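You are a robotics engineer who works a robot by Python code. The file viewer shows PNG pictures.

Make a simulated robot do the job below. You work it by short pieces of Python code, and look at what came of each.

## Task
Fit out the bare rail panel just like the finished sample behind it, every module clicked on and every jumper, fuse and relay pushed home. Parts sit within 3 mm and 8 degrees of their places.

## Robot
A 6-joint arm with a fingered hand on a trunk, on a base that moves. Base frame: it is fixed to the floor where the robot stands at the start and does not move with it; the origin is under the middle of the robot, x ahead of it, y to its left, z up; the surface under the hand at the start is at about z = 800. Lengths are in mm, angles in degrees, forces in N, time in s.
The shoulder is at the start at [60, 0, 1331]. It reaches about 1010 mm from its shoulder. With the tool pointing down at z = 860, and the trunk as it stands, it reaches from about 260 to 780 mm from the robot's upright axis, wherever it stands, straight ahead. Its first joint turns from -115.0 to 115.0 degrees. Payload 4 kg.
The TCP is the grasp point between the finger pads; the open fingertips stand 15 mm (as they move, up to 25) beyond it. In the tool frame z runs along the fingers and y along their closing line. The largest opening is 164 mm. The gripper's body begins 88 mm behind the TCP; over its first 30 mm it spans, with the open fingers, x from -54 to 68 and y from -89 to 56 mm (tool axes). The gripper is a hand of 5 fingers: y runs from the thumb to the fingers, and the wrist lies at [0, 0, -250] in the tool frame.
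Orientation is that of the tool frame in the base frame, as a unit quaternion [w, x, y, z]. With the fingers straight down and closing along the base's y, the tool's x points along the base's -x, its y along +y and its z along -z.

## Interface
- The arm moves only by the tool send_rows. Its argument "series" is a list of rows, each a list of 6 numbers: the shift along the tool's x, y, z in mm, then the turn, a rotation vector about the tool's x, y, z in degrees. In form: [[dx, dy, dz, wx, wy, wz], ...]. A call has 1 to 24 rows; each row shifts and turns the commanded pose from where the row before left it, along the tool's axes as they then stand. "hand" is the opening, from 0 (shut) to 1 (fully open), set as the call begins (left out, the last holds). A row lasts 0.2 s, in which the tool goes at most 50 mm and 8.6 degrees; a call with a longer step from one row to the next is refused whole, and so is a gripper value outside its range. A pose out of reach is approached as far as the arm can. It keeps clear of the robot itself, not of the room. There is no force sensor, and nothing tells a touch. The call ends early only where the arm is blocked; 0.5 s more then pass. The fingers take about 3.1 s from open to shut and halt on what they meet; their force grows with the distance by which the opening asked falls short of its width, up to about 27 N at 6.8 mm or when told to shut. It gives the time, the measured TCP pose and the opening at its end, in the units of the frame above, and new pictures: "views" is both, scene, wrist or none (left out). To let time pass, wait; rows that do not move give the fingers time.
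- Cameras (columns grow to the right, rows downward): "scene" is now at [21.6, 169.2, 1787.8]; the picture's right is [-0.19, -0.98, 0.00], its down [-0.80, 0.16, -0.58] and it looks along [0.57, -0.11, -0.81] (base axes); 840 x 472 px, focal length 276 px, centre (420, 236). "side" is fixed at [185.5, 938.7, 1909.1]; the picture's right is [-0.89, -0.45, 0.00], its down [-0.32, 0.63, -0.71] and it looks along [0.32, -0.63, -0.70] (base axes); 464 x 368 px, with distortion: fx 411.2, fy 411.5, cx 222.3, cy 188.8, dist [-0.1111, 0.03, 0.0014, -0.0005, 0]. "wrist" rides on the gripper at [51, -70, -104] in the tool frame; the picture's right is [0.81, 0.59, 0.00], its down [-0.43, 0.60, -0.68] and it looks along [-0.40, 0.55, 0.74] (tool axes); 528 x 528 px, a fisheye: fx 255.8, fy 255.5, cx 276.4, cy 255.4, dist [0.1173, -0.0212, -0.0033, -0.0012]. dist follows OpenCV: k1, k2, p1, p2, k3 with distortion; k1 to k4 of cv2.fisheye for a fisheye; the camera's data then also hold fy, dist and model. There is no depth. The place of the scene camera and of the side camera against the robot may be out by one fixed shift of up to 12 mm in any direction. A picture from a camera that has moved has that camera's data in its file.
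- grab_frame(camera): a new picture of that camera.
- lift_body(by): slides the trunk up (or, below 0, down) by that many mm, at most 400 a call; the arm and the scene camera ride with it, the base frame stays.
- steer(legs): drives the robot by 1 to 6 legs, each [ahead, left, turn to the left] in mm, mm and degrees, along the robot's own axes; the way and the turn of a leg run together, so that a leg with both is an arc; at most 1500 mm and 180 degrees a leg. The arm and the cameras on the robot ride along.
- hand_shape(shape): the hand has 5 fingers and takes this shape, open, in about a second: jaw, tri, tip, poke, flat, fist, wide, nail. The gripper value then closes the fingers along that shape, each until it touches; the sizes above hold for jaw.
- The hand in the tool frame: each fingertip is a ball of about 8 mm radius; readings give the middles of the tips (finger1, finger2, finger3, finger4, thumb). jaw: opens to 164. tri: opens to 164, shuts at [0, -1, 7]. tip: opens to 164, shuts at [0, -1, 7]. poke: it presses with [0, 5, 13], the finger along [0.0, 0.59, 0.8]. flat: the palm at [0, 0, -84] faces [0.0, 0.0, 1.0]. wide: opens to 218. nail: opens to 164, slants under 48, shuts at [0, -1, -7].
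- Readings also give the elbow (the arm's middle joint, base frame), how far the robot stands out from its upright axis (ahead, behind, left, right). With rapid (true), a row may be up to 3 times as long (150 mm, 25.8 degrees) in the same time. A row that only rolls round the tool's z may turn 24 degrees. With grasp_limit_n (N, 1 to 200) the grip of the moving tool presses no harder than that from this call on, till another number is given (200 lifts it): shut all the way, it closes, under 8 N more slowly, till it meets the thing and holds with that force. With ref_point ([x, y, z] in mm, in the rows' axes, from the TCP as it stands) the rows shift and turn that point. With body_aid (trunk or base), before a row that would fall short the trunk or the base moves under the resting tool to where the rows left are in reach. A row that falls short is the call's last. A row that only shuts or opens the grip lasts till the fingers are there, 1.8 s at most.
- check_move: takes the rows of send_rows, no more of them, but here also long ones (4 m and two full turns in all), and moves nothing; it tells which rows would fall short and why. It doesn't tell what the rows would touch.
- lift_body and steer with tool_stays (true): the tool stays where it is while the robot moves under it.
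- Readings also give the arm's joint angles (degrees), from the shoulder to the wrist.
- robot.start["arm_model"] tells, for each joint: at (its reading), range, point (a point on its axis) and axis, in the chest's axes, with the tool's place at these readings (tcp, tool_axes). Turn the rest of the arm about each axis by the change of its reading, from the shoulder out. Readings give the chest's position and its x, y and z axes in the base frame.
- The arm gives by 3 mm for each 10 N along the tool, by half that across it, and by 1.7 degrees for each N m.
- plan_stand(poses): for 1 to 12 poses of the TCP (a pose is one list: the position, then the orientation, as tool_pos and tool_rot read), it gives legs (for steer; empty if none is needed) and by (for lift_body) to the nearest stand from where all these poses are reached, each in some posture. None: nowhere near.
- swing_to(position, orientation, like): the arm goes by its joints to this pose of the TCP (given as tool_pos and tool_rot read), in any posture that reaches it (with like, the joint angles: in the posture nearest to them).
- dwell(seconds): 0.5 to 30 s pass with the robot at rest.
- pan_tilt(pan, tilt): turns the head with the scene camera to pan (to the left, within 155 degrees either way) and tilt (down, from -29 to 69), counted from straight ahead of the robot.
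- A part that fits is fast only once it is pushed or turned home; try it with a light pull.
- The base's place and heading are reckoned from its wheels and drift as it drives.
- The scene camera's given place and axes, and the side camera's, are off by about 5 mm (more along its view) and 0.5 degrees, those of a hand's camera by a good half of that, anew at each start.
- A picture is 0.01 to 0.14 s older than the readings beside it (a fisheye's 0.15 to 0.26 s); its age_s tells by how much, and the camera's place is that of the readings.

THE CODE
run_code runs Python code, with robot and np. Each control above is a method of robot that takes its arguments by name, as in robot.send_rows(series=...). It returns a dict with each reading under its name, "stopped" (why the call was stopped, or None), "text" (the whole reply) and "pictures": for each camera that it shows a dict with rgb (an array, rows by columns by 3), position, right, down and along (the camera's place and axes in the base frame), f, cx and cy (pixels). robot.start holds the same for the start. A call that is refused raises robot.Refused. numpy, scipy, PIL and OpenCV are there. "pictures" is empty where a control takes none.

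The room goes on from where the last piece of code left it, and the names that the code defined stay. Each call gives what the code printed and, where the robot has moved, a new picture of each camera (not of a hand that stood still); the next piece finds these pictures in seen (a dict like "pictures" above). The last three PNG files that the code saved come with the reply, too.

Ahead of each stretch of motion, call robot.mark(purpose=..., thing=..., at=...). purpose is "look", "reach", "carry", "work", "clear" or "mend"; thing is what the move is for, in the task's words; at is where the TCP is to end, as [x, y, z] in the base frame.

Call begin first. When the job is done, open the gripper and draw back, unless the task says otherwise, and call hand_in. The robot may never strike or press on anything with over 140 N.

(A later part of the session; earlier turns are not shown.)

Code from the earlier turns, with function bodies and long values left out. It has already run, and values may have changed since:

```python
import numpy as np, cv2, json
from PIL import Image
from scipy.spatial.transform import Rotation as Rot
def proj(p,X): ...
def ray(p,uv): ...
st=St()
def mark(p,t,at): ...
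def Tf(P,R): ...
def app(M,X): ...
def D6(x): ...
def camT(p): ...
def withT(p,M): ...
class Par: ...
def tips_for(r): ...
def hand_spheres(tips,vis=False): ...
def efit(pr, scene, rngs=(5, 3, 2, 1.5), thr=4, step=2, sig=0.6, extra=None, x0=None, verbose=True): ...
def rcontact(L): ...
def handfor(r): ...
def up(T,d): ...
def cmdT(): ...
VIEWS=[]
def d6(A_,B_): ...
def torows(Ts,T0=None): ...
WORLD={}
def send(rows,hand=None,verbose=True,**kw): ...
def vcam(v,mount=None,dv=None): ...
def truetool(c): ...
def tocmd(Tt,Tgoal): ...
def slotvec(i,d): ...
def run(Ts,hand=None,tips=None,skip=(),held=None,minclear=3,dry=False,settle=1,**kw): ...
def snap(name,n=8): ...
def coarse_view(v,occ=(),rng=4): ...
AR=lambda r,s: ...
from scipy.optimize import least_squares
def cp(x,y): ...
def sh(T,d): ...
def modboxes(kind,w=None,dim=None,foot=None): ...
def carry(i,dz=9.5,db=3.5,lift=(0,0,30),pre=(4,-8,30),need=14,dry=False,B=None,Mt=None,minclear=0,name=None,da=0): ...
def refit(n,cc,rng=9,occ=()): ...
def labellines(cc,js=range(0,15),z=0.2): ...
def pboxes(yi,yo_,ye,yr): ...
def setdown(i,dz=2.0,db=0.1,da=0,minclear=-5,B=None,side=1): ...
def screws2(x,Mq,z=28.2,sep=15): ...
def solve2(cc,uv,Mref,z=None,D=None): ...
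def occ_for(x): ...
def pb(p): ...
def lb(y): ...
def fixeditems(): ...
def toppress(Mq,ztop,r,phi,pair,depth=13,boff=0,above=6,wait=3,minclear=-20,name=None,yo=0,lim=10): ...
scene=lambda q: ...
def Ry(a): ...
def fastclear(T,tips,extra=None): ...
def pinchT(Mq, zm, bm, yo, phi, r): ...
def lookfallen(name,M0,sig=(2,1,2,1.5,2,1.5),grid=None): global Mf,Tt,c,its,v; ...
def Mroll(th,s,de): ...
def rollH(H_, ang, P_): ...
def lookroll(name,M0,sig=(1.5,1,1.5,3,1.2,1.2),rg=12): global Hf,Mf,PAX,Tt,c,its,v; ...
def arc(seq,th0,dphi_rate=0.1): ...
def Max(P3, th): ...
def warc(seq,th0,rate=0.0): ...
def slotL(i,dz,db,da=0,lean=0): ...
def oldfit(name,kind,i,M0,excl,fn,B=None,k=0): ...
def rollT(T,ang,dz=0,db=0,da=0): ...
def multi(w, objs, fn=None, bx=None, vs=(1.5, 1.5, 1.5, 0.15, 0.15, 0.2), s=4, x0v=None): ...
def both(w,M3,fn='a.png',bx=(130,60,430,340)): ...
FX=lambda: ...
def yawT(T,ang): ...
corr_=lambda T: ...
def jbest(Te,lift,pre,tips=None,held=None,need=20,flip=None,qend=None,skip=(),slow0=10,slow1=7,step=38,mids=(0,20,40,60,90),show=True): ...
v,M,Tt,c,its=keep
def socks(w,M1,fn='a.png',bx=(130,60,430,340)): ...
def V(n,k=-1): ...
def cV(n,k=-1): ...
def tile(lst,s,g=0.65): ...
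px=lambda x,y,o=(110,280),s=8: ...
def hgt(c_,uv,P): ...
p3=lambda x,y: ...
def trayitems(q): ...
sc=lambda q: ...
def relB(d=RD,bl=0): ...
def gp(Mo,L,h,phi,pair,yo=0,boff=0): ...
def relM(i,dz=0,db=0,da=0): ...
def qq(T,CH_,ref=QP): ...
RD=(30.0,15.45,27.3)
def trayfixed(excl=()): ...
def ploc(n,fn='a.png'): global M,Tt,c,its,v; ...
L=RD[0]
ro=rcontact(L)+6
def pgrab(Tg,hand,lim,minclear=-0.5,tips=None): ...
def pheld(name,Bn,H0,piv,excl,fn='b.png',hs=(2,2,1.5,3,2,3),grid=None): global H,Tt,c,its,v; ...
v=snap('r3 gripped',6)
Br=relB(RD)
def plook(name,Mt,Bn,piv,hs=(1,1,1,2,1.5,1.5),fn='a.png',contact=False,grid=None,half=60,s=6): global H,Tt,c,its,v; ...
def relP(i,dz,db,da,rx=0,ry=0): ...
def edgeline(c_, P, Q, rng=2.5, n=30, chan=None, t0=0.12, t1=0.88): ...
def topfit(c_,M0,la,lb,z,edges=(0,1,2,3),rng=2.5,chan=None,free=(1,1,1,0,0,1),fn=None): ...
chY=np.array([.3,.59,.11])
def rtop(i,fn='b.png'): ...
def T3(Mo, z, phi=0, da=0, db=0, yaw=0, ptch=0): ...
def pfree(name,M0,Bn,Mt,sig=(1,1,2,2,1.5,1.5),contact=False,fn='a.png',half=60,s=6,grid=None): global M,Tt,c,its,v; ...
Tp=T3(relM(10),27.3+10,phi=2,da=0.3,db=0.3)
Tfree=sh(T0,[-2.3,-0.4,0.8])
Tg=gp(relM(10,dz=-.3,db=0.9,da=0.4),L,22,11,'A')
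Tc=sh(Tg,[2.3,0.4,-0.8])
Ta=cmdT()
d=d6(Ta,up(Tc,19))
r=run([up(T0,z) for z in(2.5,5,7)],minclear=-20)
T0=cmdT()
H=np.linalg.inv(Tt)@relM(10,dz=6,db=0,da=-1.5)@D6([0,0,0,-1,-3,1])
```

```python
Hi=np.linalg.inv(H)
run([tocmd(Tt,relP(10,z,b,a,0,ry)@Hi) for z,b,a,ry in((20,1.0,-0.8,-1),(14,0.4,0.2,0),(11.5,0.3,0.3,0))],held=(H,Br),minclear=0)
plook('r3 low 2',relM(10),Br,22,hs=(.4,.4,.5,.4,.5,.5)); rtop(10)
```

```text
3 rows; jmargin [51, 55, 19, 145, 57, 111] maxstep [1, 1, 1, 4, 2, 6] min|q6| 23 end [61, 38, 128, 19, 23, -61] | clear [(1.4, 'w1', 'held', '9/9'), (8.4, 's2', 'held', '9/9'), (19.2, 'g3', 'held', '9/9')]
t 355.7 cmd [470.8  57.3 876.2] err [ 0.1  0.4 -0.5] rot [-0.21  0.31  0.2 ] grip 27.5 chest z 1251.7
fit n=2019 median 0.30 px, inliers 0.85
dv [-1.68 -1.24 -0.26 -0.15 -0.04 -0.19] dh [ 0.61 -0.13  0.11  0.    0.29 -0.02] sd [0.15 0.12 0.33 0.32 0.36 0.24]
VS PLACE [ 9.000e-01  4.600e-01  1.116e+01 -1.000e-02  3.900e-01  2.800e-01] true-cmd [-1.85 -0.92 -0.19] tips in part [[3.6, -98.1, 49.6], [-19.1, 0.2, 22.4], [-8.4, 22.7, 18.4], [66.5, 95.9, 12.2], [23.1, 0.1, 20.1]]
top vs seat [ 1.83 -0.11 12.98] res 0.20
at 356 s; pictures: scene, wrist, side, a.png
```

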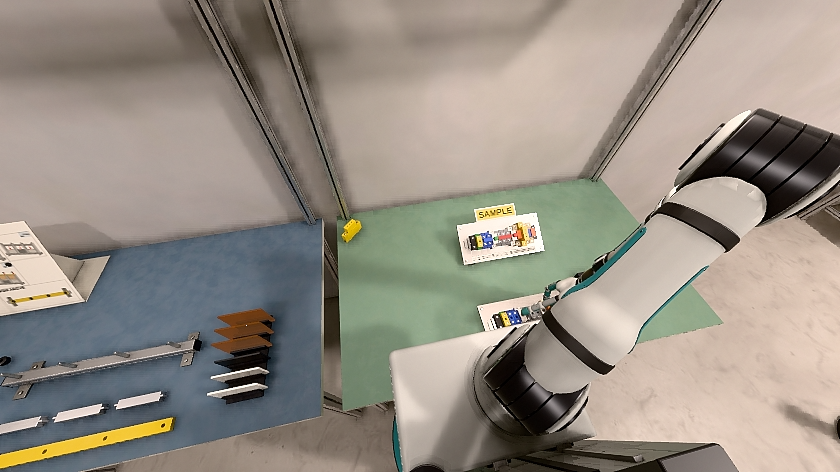

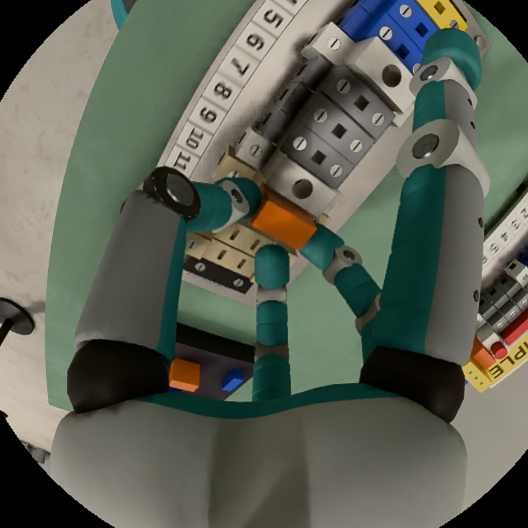

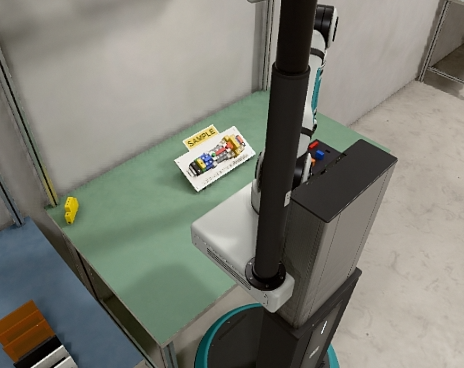

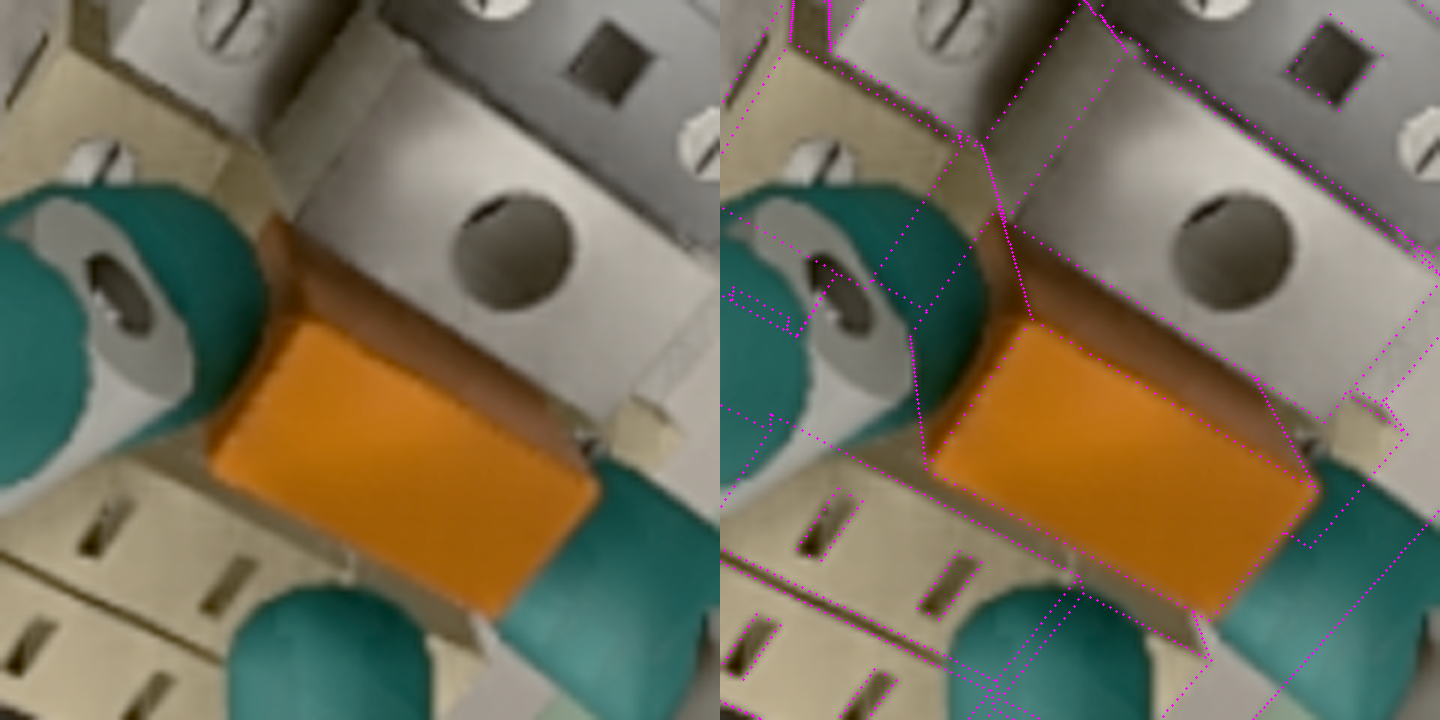

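```python
def zin(v_=None):
    c_=vcam(v if v_ is None else v_); M1=truetool(c_)@H; Mx,e=topfit(c_,M1,30,15.45,27.3,edges=(1,2),chan=chY,rng=3.5,free=(0,0,1,0,0,0)); return round(d6(M1,Mx)[2],2)
def viewz(name):
    global v,Tt,c
    v=snap(name,6); v['contact']=True; c=vcam(v); Mh=truetool(c)@H; dv0=coarse_view(v,[(Mh,Br)]); pr=Par(); pr.add('v',np.zeros(6),(1.5,1.5,1.5,.08,.08,.1))
    q=efit(pr,lambda q:[(vcam(v,dv=q['v']),fixeditems(),[(Mh,Br)])],(2,1.5),thr=2.5,step=2,x0=dv0,verbose=False); v['dv']=q['v']; c=vcam(v,dv=q['v']); Tt=truetool(c)
    d=d6(relM(10),Tt@H); z=zin(); print(name,'hand says dz %.2f'%d[2],'in hand %.2f'%z,'-> dz %.2f'%(d[2]+z),'true-cmd',(Tt[:3,3]-st.P).round(1),'reading',(v['Tt'][:3,3]-st.P).round(1))
print(zin()); T0=cmdT(); mark('work','orange relay',(relM(10)@np.linalg.inv(H))[:3,3])
send(torows([sh(T0,slotvec(10,d)) for d in([-1.5,-0.1,-0.8],[-1.5,-0.1,-3.5],[-1.5,-0.1,-6.5])])+[[0]*6],verbose=False); viewz('r3 a')
send(torows([up(cmdT(),-3)])+[[0]*6],verbose=False); viewz('r3 b')
send(torows([up(cmdT(),-3)])+[[0]*6],verbose=False); viewz('r3 c')
Image.fromarray(tile([(n,(235,170,335,270)) for n in('r3 a','r3 b','r3 c')],6,1.0)).save('b.png')
```

```text
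0.55
r3 a hand says dz 7.49 in hand 0.58 -> dz 8.07 true-cmd [-2.  -0.2  2.6] reading [-0.4  1.1 -0.4]
r3 b hand says dz 2.50 in hand 0.18 -> dz 2.68 true-cmd [-1.6  0.6  0.7] reading [ 0.   0.3 -0.6]
r3 c hand says dz -0.70 in hand 0.70 -> dz 0.00 true-cmd [-2.6 -1.   0.5] reading [-0.2 -0.7  0.4]
at 358 s; pictures: scene, wrist, side, b.png
```

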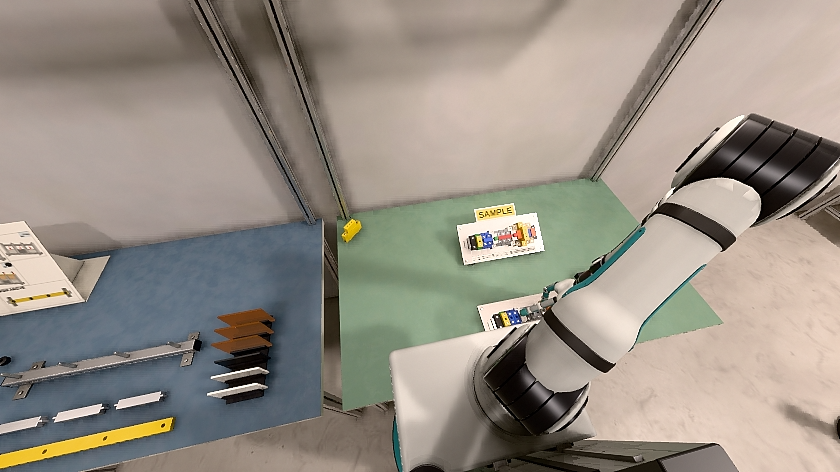

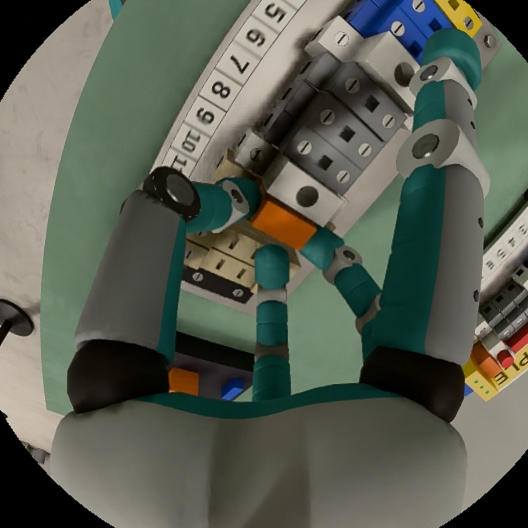

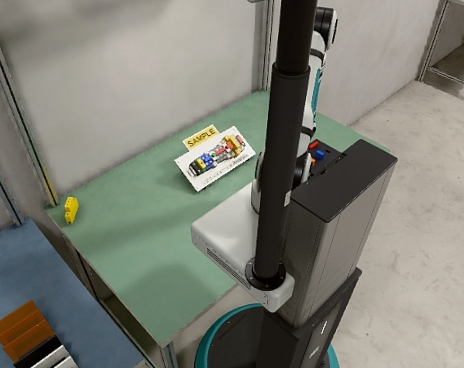

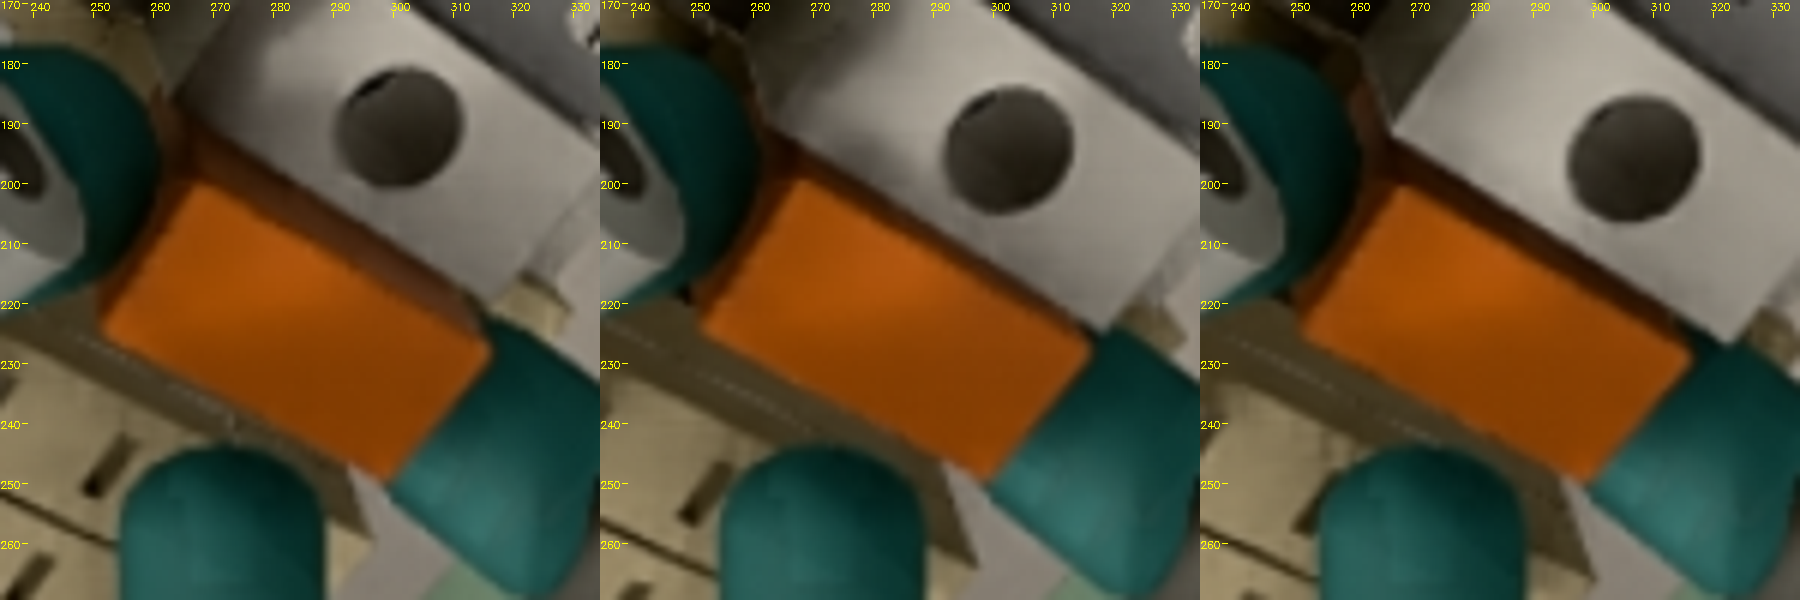

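```python
def raycast(c_,U,items):
    D=np.array([ray(c_,u) for u in U]); D/=np.linalg.norm(D,axis=1)[:,None]; best=np.full(len(U),1e9)
    for it in items:
        Mi=np.linalg.inv(it[0]); o=app(Mi,c_['position']); d=D@it[0][:3,:3]
        for b in it[1]:
            with np.errstate(all='ignore'): t0=(b[0]-.4-o)/d; t1=(b[1]+.4-o)/d
            tn=np.minimum(t0,t1).max(1); tf=np.maximum(t0,t1).min(1); best=np.where((tn<tf)&(tn>0),np.minimum(best,tn+.4),best)
    return c_['position']+D*best[:,None],best
gray=lambda w:np.clip(255*(np.clip(w['rgb'].astype(float)@chY,0,255)/255)**.7,0,255).astype(np.uint8)
def lk(w0,w1,U,win=11):
    U1,ok,e=cv2.calcOpticalFlowPyrLK(gray(w0),gray(w1),U.astype(np.float32).reshape(-1,1,2),None,winSize=(win,win),maxLevel=2,criteria=(3,50,0.002)); return U1.reshape(-1,2).astype(float),ok.ravel()>0
def relmove(w0,w1,Mh,Bh,corners):
    c0=vcam(w0,dv=w0['dv']); U=cv2.goodFeaturesToTrack(gray(w0),500,0.01,5).reshape(-1,2).astype(float); X,t=raycast(c0,U,fixeditems()); _,th=raycast(c0,U,[(Mh,[b+[[-5]*3,[5]*3] for b in Bh])])
    S_,Rr,F=hand_spheres(w0['tips'],vis=True); Sw=app(truetool(c0),S_)-c0['position']; D=(X-c0['position'])/t[:,None]; dist=np.linalg.norm(np.cross(Sw[None],D[:,None]),axis=2)-Rr[None]
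    k=(t<1e8)&(th>1e8)&(dist.min(1)>4); U,X=U[k],X[k]; U1,ok=lk(w0,w1,U); U,X,U1=U[ok],X[ok],U1[ok]; T0_=truetool(c0); Mo=np.linalg.inv(T0_)@camT(c0)
    cam=lambda x:withT(w0,Tf(T0_[:3,3]+x[:3],Rot.from_rotvec(np.radians(x[3:])).as_matrix()@T0_[:3,:3])@Mo)
    s=least_squares(lambda x:np.r_[(proj(cam(x),X)-proj(c0,X)-(U1-U)).ravel(),x[3:]*.3],np.zeros(6),loss='cauchy',f_scale=.1); c1=cam(s.x)
    Xc=app(Mh,corners); Uc=proj(c0,Xc); Uc1,_=lk(w0,w1,Uc,13); dU=(Uc1-Uc)
    s2=least_squares(lambda y:np.r_[(proj(c1,Xc+y)-Uc1).ravel(),y[:2]*np.array([1.5,1.5])],np.zeros(3))
    return s.x,len(U),np.median(np.abs(s.fun)),dU.mean(0),s2.x
RC=np.array([[15,-7.7,27.3],[-15,-7.7,27.3],[-15,7.7,27.3],[15,7.7,27.3]])
def rm(n0,n1):
    w0=V(n0); w1=V(n1); x,n,e,dU,y=relmove(w0,w1,truetool(cV(n0))@H,Br,RC); dc=w1['Tc'][:3,3]-w0['Tc'][:3,3]
    print(n0,'->',n1,'cmd dz %.1f'%dc[2],'hand',x.round(2),'n',n,'res %.2f'%e,'| part px',dU.round(2),'part moved',y.round(2))
rm('r3 low 2','r3 a'); rm('r3 a','r3 b'); rm('r3 b','r3 c'); rm('r3 pushed 2','r3 eased'); rm('r3 eased','r3 pulled 2'); rm('r3 pushed','r3 pulled'); rm('r3 repinched','r3 pulled 3'); rm('r3 in','r3 pushed'); rm('r3 pushed','r3 c')
```

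```text
r3 low 2 -> r3 a cmd dz -6.5 hand [ 1.24  0.75 -3.67  0.05  0.02  0.03] n 178 res 0.07 | part px [-0.66  1.05] part moved [ 0.45  0.62 -1.93]
r3 a -> r3 b cmd dz -3.0 hand [ 0.56  0.18 -5.43 -0.02 -0.02  0.01] n 178 res 0.09 | part px [-0.38 -0.01] part moved [ 0.26  0.14 -5.25]
r3 b -> r3 c cmd dz -3.0 hand [-1.07 -1.04 -2.75 -0.03 -0.03 -0.04] n 176 res 0.11 | part px [1.07 1.1 ] part moved [-0.89 -0.6  -1.12]
r3 pushed 2 -> r3 eased cmd dz 4.5 hand [ 0.29 -0.03  1.02 -0.1   0.01 -0.05] n 169 res 0.08 | part px [-0.81 -1.45] part moved [-0.02  0.01 -0.25]
Traceback (most recent call last):
  File "code251", line 25, in <module>
    rm('r3 low 2','r3 a'); rm('r3 a','r3 b'); rm('r3 b','r3 c'); rm('r3 pushed 2','r3 eased'); rm('r3 eased','r3 pulled 2'); rm('r3 pushed','r3 pulled'); rm('r3 repinched','r3 pulled 3'); rm('r3 in','r3 pushed'); rm('r3 pushed','r3 c')
                                                                                               ~~^^^^^^^^^^^^^^^^^^^^^^^^^^
  File "code251", line 23, in rm
    w0=V(n0); w1=V(n1); x,n,e,dU,y=relmove(w0,w1,truetool(cV(n0))@H,Br,RC); dc=w1['Tc'][:3,3]-w0['Tc'][:3,3]
                                   ~~~~~~~^^^^^^^^^^^^^^^^^^^^^^^^^^^^^^^^
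  File "code251", line 13, in relmove
    c0=vcam(w0,dv=w0['dv']); U=cv2.goodFeaturesToTrack(gray(w0),500,0.01,5).reshape(-1,2).astype(float); X,t=raycast(c0,U,fixeditems()); _,th=raycast(c0,U,[(Mh,[b+[[-5]*3,[5]*3] for b in Bh])])
                  ~~^^^^^^
KeyError: 'dv'
at 358 s; pictures: none, as the robot has not moved
```

```python
import inspect
from PIL import Image
print(st.r['text'])
for cam in ['scene','side','wrist']:
    p=robot.grab_frame(camera=cam)['pictures'][cam]
    im=Image.fromarray(p['rgb']); im=im.resize((im.width*2,im.height*2),Image.LANCZOS); im.save(cam+'.png')
print([x['name'] for x in VIEWS[-25:]])
print(list(WORLD))
```

```text
time: 358.0
tool_pos: [464.0, -104.1, 864.1]
tool_rot: [-0.048, 0.893, 0.44, 0.079]
grip_width: 27.6
shape: tip
fingertips: [[103.9, -34.1, -3.6], [14.0, 18.1, 6.6], [-11.0, 14.9, 6.1], [-103.4, -33.8, -3.6], [0.8, -22.0, 7.3]]
joint angles: [61.0, 40.3, 0.0, 127.0, 19.6, 21.7, -62.0]
elbow: [419.4, -15.4, 1493.7]
joints allow a turn about the tool's z of: [230.0, -110.0]
trunk travel left (down, up): [-779.0, 211.0]
robot x, y, heading: [318.4, 260.5, -19.7]
stands out: [321.0, 338.0, 308.0, 393.0]
chest position: [321.5, 257.7, 1251.7]
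chest axes: [[0.9415, -0.3371, -0.0005], [0.3371, 0.9415, 0.0007], [0.0003, -0.0008, 1.0]]
head pan, tilt: [-11.2, 54.5]
['s1 standing', 's1 top press', 's1 after', 'over tray', 'r3 hover', 'r3 gripped', 'r3 lifted', 'r3 over', 'r3 low', 'r3 in', 'r3 pushed', 'r3 pulled', 'r3 clear', 'r3 pushed 2', 'r3 eased', 'r3 pulled 2', 'r3 standing', 'r3 top press', 'r3 repinched', 'r3 pulled 3', 'r3 clear 2', 'r3 low 2', 'r3 a', 'r3 b', 'r3 c']
['table', 'wall', 'panel', 'sample', 'tray', 'y', 'k1', 'pe', 'stand', 'b1', 'b2', 'w2', 'g2', 'g1', 'g3', 'w1', 's2', 'k2', 's3', 's1', 'r1', 'r2', 'jb', 'jr', 'fg', 'fr']
at 358 s; pictures: scene.png, side.png, wrist.png
```

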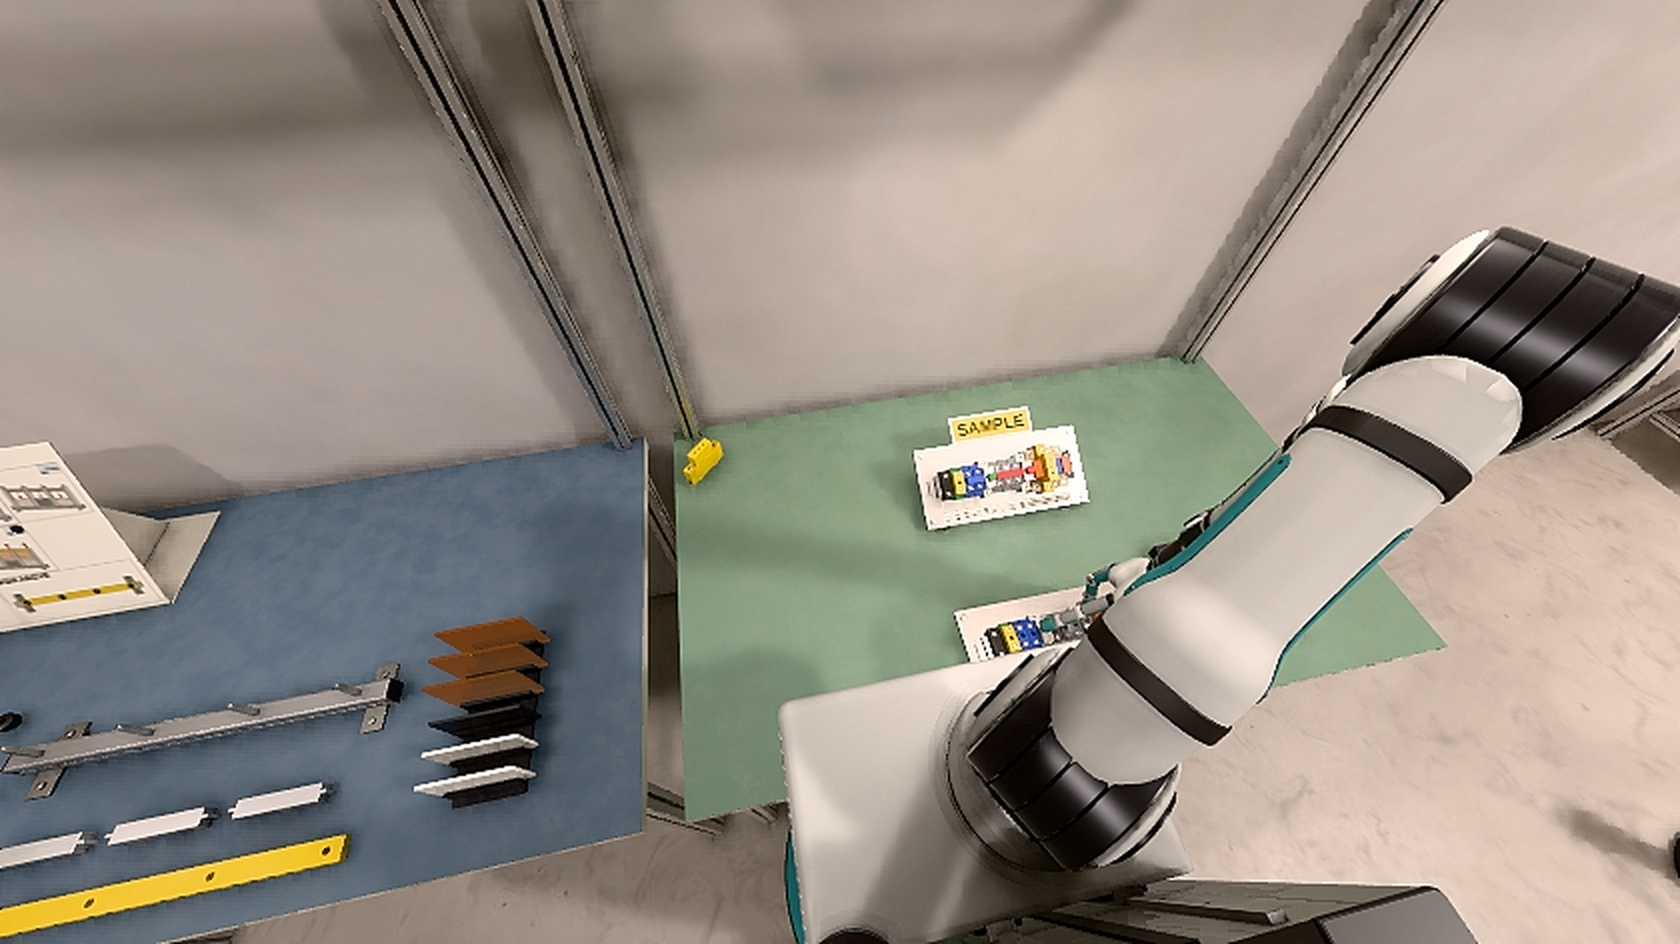

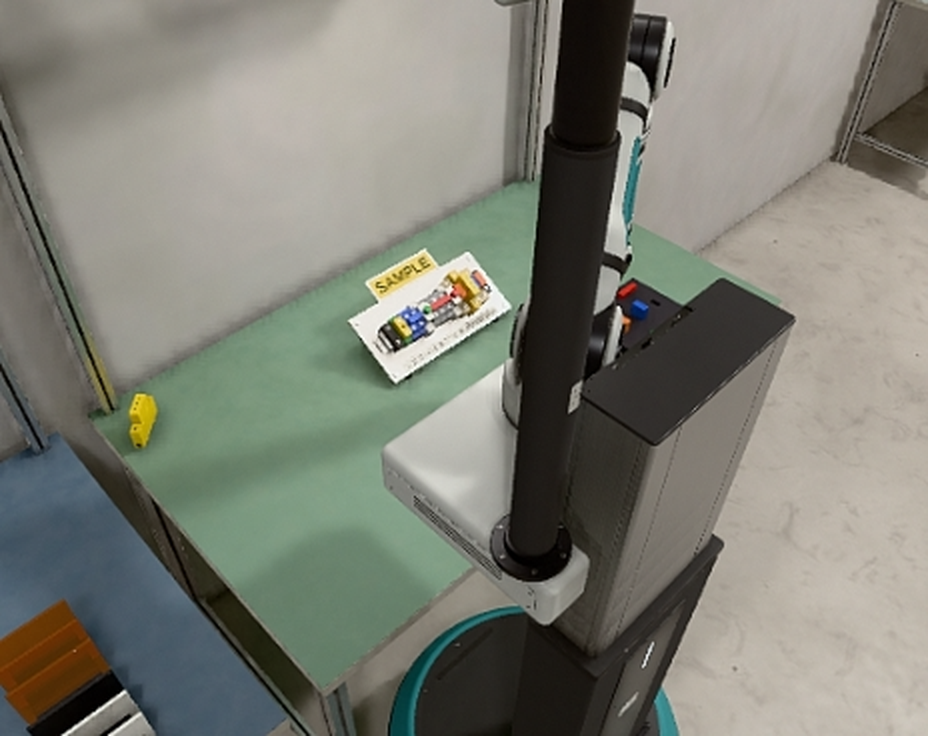

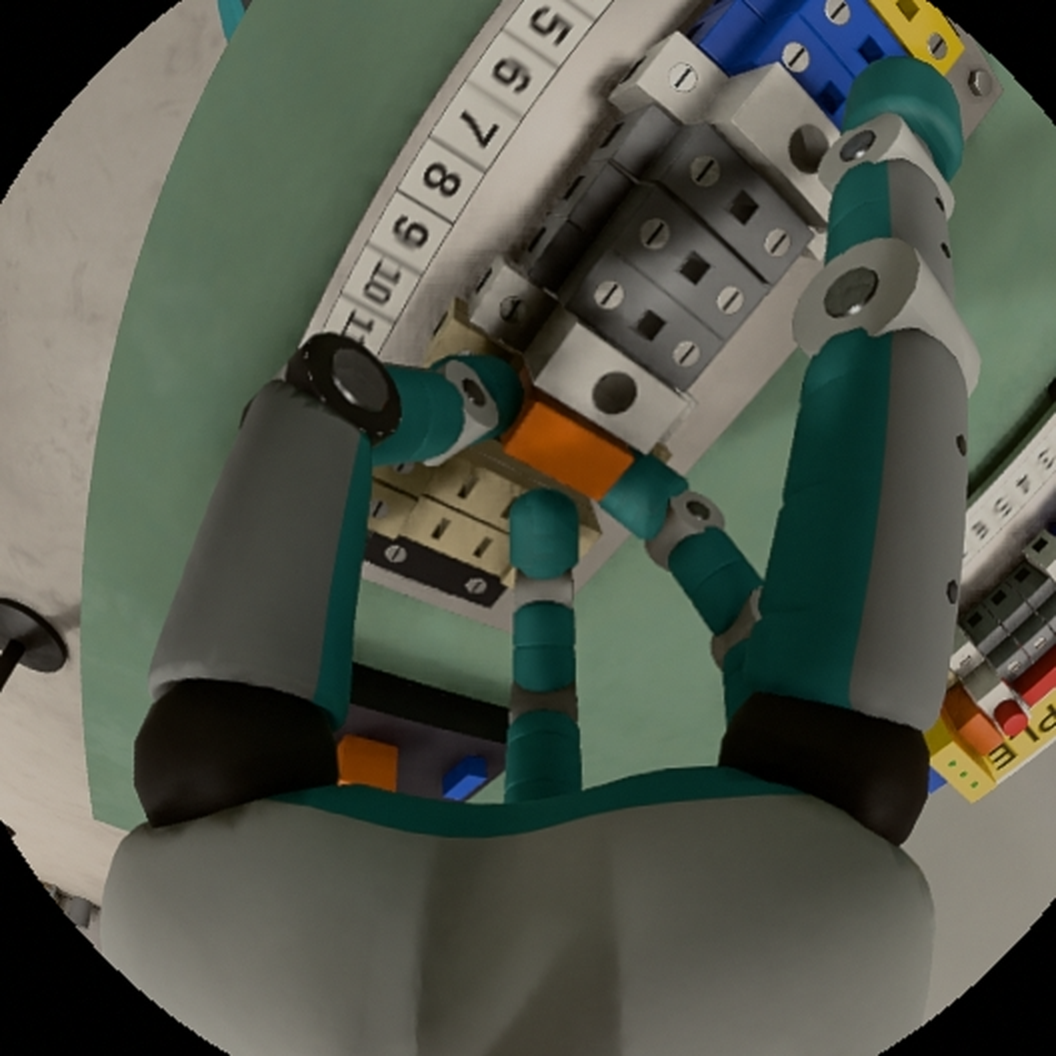

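```python
names=['r3 over', 'r3 low', 'r3 in', 'r3 pushed', 'r3 pulled', 'r3 clear', 'r3 pushed 2', 'r3 eased', 'r3 pulled 2', 'r3 standing', 'r3 top press', 'r3 repinched', 'r3 pulled 3', 'r3 clear 2', 'r3 low 2', 'r3 a', 'r3 b', 'r3 c']
for n in names:
    w=V(n); s='%-14s cmd %s read-cmd %s'%(n,w['Tc'][:3,3].round(1),(w['Tt'][:3,3]-w['Tc'][:3,3]).round(1))
    if 'dv' in w: 
        T=truetool(cV(n)); s+=' true-cmd %s handdz %.2f'%((T[:3,3]-w['Tc'][:3,3]).round(1), d6(relM(10),T@H)[2])
    print(s, w['tips'][[1,2,4]].round(1).tolist())
print(RC, Br, RD)
```

```text
r3 over        cmd [472.7  55.7 883. ] read-cmd [-0.7 -0.4  0.6] true-cmd [-2.4  0.3  1.3] handdz 19.45 [[14.0, 18.5, 6.5], [-11.9, 16.3, 4.8], [0.3, -21.7, 5.9]]
r3 low         cmd [472.3  58.4 875.9] read-cmd [0.5 0.  0. ] true-cmd [-2.  -0.8  0.7] handdz 11.74 [[14.0, 18.5, 6.5], [-11.9, 16.3, 4.8], [0.3, -21.7, 5.9]]
r3 in          cmd [471.7  58.9 868.5] read-cmd [-0.8  0.2 -1. ] true-cmd [-2.4 -0.7  2. ] handdz 5.68 [[13.0, 19.4, 6.0], [-11.9, 16.3, 4.8], [0.3, -21.7, 5.9]]
r3 pushed      cmd [471.7  58.9 857.5] read-cmd [ 0.  -0.7  6.1] true-cmd [-2.1 -0.4  6.1] handdz -1.26 [[12.1, 20.2, 6.0], [-6.9, 8.2, 1.6], [0.3, -17.9, 4.7]]
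r3 pulled      cmd [471.7  58.9 869.5] read-cmd [ 0.4  0.4 -0.6] true-cmd [-2.1 -0.6 -0. ] handdz 4.63 [[13.0, 19.5, 6.3], [-11.0, 15.2, 4.6], [-0.2, -21.0, 7.0]]
r3 clear       cmd [471.7  58.9 879.5] read-cmd [ 0.4 -0.1 -0.1] true-cmd [-2.5  0.   0.6] handdz 15.22 [[13.0, 19.5, 6.3], [-11.0, 15.2, 4.6], [-0.2, -21.0, 7.0]]
r3 pushed 2    cmd [471.7  58.9 856.2] read-cmd [-0.2 -0.4  5.7] true-cmd [-2.3 -0.6  6. ] handdz -2.42 [[12.6, 18.9, 4.8], [-5.0, 7.2, -0.1], [0.5, -17.6, 5.1]]
r3 eased       cmd [471.7  58.9 860.7] read-cmd [ 0.3 -0.8  1.1] [[13.1, 18.1, 6.7], [-9.3, 12.6, 4.7], [-0.1, -20.1, 6.1]]
r3 pulled 2    cmd [471.7  58.9 867.7] read-cmd [ 0.7 -0.9  0.7] true-cmd [-2.2 -0.7  0.7] handdz 3.66 [[14.2, 19.8, 7.5], [-11.7, 16.4, 5.2], [0.2, -19.9, 7.0]]
r3 standing    cmd [473.4  65.9 888.3] read-cmd [0.1 0.6 0.4] true-cmd [-2.4 -0.2  2. ] handdz 24.29 [[7.6, 11.7, 5.1], [-6.5, 10.3, 5.9], [0.1, -13.5, 5.5]]
r3 top press   cmd [474.8  65.5 864. ] read-cmd [ 3.2  0.2 20.2] true-cmd [ 1.3 -1.  21.8] handdz 19.78 [[5.4, 1.5, 8.6], [-4.7, 1.0, 8.9], [-1.1, -8.1, 8.0]]
r3 repinched   cmd [474.6  56.7 864. ] read-cmd [ 0.7  0.2 -0.6] true-cmd [-2.3 -0.9 -0.2] handdz -1.04 [[12.5, 18.0, 6.1], [-11.0, 14.9, 6.1], [0.8, -22.0, 7.3]]
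r3 pulled 3    cmd [474.6  56.7 871. ] read-cmd [ 0.1  0.3 -1.8] true-cmd [-2.1 -0.9 -1.9] handdz 4.27 [[13.5, 19.1, 7.4], [-11.0, 14.9, 6.1], [0.8, -22.0, 7.3]]
r3 clear 2     cmd [474.6  55.2 892. ] read-cmd [-0.6 -1.1 -1.1] true-cmd [-1.7 -0.5  0.3] handdz 27.41 [[13.5, 19.1, 7.4], [-11.0, 14.9, 6.1], [0.8, -22.0, 7.3]]
r3 low 2       cmd [470.8  57.3 876.2] read-cmd [ 0.1  0.4 -0.5] true-cmd [-1.9 -0.9 -0.2] handdz 11.16 [[14.0, 18.1, 6.6], [-11.0, 14.9, 6.1], [0.8, -22.0, 7.3]]
r3 a           cmd [472.3  57.4 869.7] read-cmd [-0.4  1.1 -0.4] true-cmd [-2.  -0.2  2.6] handdz 7.49 [[14.0, 18.1, 6.6], [-11.0, 14.9, 6.1], [0.8, -22.0, 7.3]]
r3 b           cmd [472.3  57.4 866.7] read-cmd [ 0.   0.3 -0.6] true-cmd [-1.6  0.6  0.7] handdz 2.50 [[14.0, 18.1, 6.6], [-11.0, 14.9, 6.1], [0.8, -22.0, 7.3]]
r3 c           cmd [472.3  57.4 863.7] read-cmd [-0.2 -0.7  0.4] true-cmd [-2.6 -1.   0.5] handdz -0.70 [[14.0, 18.1, 6.6], [-11.0, 14.9, 6.1], [0.8, -22.0, 7.3]]
[[ 15.   -7.7  27.3]
 [-15.   -7.7  27.3]
 [-15.    7.7  27.3]
 [ 15.    7.7  27.3]] [array([[-15.   ,  -7.725,   0.   ],
       [ 15.   ,   7.725,  27.3  ]])] (30.0, 15.45, 27.3)
at 358 s; pictures: none, as the robot has not moved
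```

```python
T0=cmdT(); mark('work','relay',st.P+[0,0,-5])
r=run([sh(T0,[0,0,-2.5]),sh(T0,[0,0,-5.2])],minclear=-12,grasp_limit_n=5); print(r['fingertips'])
viewz('r3 d'); rm('r3 c','r3 d')
r=run([sh(T0,[0,0,-1.0])],minclear=-12); print(r['fingertips'])
viewz('r3 e'); rm('r3 d','r3 e'); rm('r3 c','r3 e')
```

```text
2 rows; jmargin [51, 59, 20, 143, 59, 109] maxstep [0, 0, 0, 1, 0, 1] min|q6| 21 end [61, 41, 127, 21, 21, -63] | clear [(1.6, 's2', 'th', '6/6'), (2.2, 'w1', 'th', '1/6'), (5.1, 's1', 'f3', '6/6')]
t 359.1 cmd [472.3  57.4 858.5] err [-0.3  0.7  1.3] rot [-0.12  0.23  0.2 ] grip 27.4 chest z 1251.7
[[102.8, -33.9, -2.0], [13.5, 19.2, 7.3], [-9.9, 13.6, 4.9], [-98.8, -32.1, -0.3], [0.3, -21.8, 5.6]]
r3 d hand says dz -4.38 in hand 4.94 -> dz 0.56 true-cmd [-2.1 -0.4  2. ] reading [-0.3  0.7  1.3]
r3 c -> r3 d cmd dz -5.2 hand [ 0.55  0.08 -4.02  0.03  0.02 -0.  ] n 171 res 0.12 | part px [0.91 2.69] part moved [ 0.73 -0.13 -1.76]
1 rows; jmargin [51, 58, 20, 144, 59, 109] maxstep [0, 1, 0, 0, 0, 0] min|q6| 21 end [61, 40, 127, 20, 22, -63] | clear [(2.5, 'w1', 'th', '3/3'), (4.7, 's2', 'th', '1/3'), (8.1, 's1', 'f3', '1/3')]
t 360.0 cmd [472.3  57.4 862.7] err [-0.5  0.  -0.1] rot [-0.12  0.23  0.2 ] grip 27.5 chest z 1251.7
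[[98.9, -32.4, 0.4], [13.5, 19.2, 7.3], [-11.3, 14.9, 4.8], [-98.2, -31.6, -0.3], [0.1, -22.1, 6.6]]
r3 e hand says dz -1.45 in hand 3.49 -> dz 2.04 true-cmd [-2.3  0.1  0.7] reading [-0.5  0.  -0.1]
r3 d -> r3 e cmd dz 4.2 hand [-0.35  1.05  3.31 -0.04 -0.04  0.02] n 175 res 0.12 | part px [-0.88 -0.68] part moved [-0.17  0.47  1.59]
r3 c -> r3 e cmd dz -1.0 hand [ 0.22  1.11 -0.76  0.01 -0.    0.02] n 171 res 0.07 | part px [0.26 1.88] part moved [ 0.61  0.45 -0.13]
at 360 s; pictures: scene, wrist, side
```

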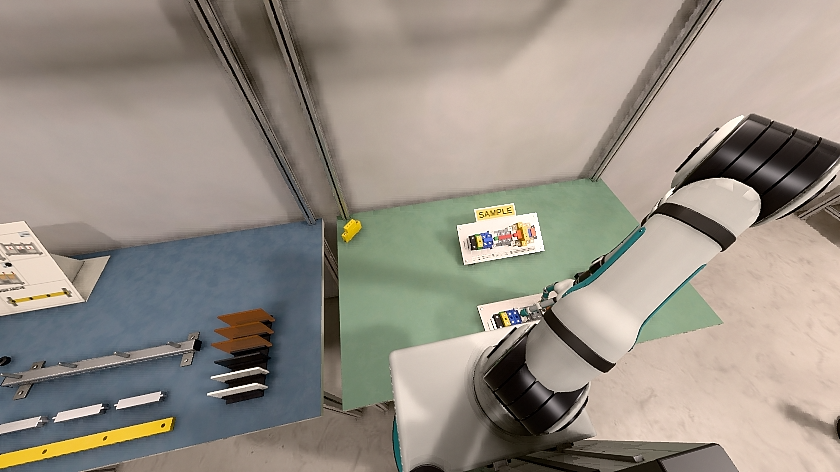

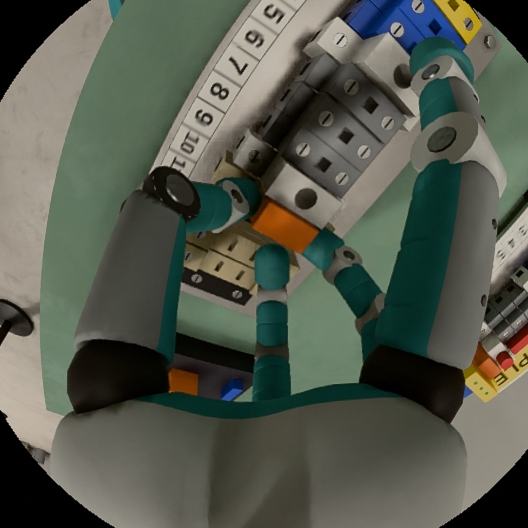

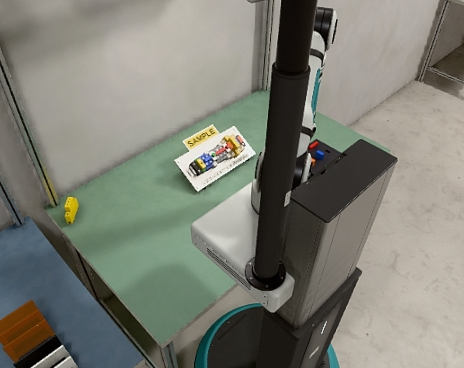

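```python
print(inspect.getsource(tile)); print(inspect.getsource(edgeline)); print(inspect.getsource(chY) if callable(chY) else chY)
from PIL import ImageDraw
def crops(names,Pw,half=34,s=7,fn='a.png',cols=4,gamma=.6):
    ims=[]
    for n in names:
        w=V(n); c_=vcam(w,dv=w['dv']) if 'dv' in w else vcam(w); u=proj(c_,np.array([Pw]))[0]
        A=np.asarray(w['rgb'],np.float32); Mx=np.array([[1/s,0,u[0]-half],[0,1/s,u[1]-half]])
        B=cv2.warpAffine(A,Mx,(2*half*s,2*half*s),flags=cv2.INTER_CUBIC|cv2.WARP_INVERSE_MAP)
        im=Image.fromarray((255*np.clip(B/255,0,1)**gamma).astype(np.uint8)); ImageDraw.Draw(im).text((4,4),n,fill=(255,255,0)); ims.append(im)
    W_=2*half*s; rows=(len(ims)+cols-1)//cols; out=Image.new('RGB',(W_*min(cols,len(ims)),W_*rows))
    for i,im in enumerate(ims): out.paste(im,((i%cols)*W_,(i//cols)*W_))
    out.save(fn)
Pw=app(relM(10),[[0,-5,26.]])[0]
crops(['r3 pushed','r3 pulled','r3 pushed 2','r3 pulled 2','r3 repinched','r3 pulled 3','r3 b','r3 c','r3 d','r3 e','r3 standing','r3 top press'],Pw)
```

```text
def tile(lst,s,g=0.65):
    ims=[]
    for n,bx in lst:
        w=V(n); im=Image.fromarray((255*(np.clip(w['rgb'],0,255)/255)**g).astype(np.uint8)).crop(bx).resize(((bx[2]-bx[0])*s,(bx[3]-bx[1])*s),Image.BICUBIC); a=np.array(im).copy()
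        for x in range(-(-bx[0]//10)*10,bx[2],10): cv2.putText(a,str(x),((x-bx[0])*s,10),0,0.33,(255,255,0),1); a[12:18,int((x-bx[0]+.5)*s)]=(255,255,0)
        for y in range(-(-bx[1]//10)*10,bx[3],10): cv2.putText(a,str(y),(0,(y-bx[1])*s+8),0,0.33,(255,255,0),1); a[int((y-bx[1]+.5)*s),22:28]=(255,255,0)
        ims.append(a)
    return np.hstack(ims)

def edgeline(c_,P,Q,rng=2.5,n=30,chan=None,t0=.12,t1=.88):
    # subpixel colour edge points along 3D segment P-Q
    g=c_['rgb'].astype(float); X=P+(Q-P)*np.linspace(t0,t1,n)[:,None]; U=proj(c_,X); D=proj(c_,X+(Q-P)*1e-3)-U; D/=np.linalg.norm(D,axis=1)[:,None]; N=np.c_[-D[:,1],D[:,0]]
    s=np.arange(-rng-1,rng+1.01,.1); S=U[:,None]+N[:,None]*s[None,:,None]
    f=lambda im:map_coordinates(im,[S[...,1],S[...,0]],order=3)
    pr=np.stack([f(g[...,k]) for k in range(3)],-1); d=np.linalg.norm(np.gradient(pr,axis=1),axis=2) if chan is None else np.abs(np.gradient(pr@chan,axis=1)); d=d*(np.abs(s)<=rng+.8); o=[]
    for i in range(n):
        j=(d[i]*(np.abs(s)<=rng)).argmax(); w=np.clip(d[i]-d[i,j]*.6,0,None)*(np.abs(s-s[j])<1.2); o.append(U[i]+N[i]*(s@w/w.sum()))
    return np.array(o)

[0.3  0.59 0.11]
at 360 s; pictures: a.png
```

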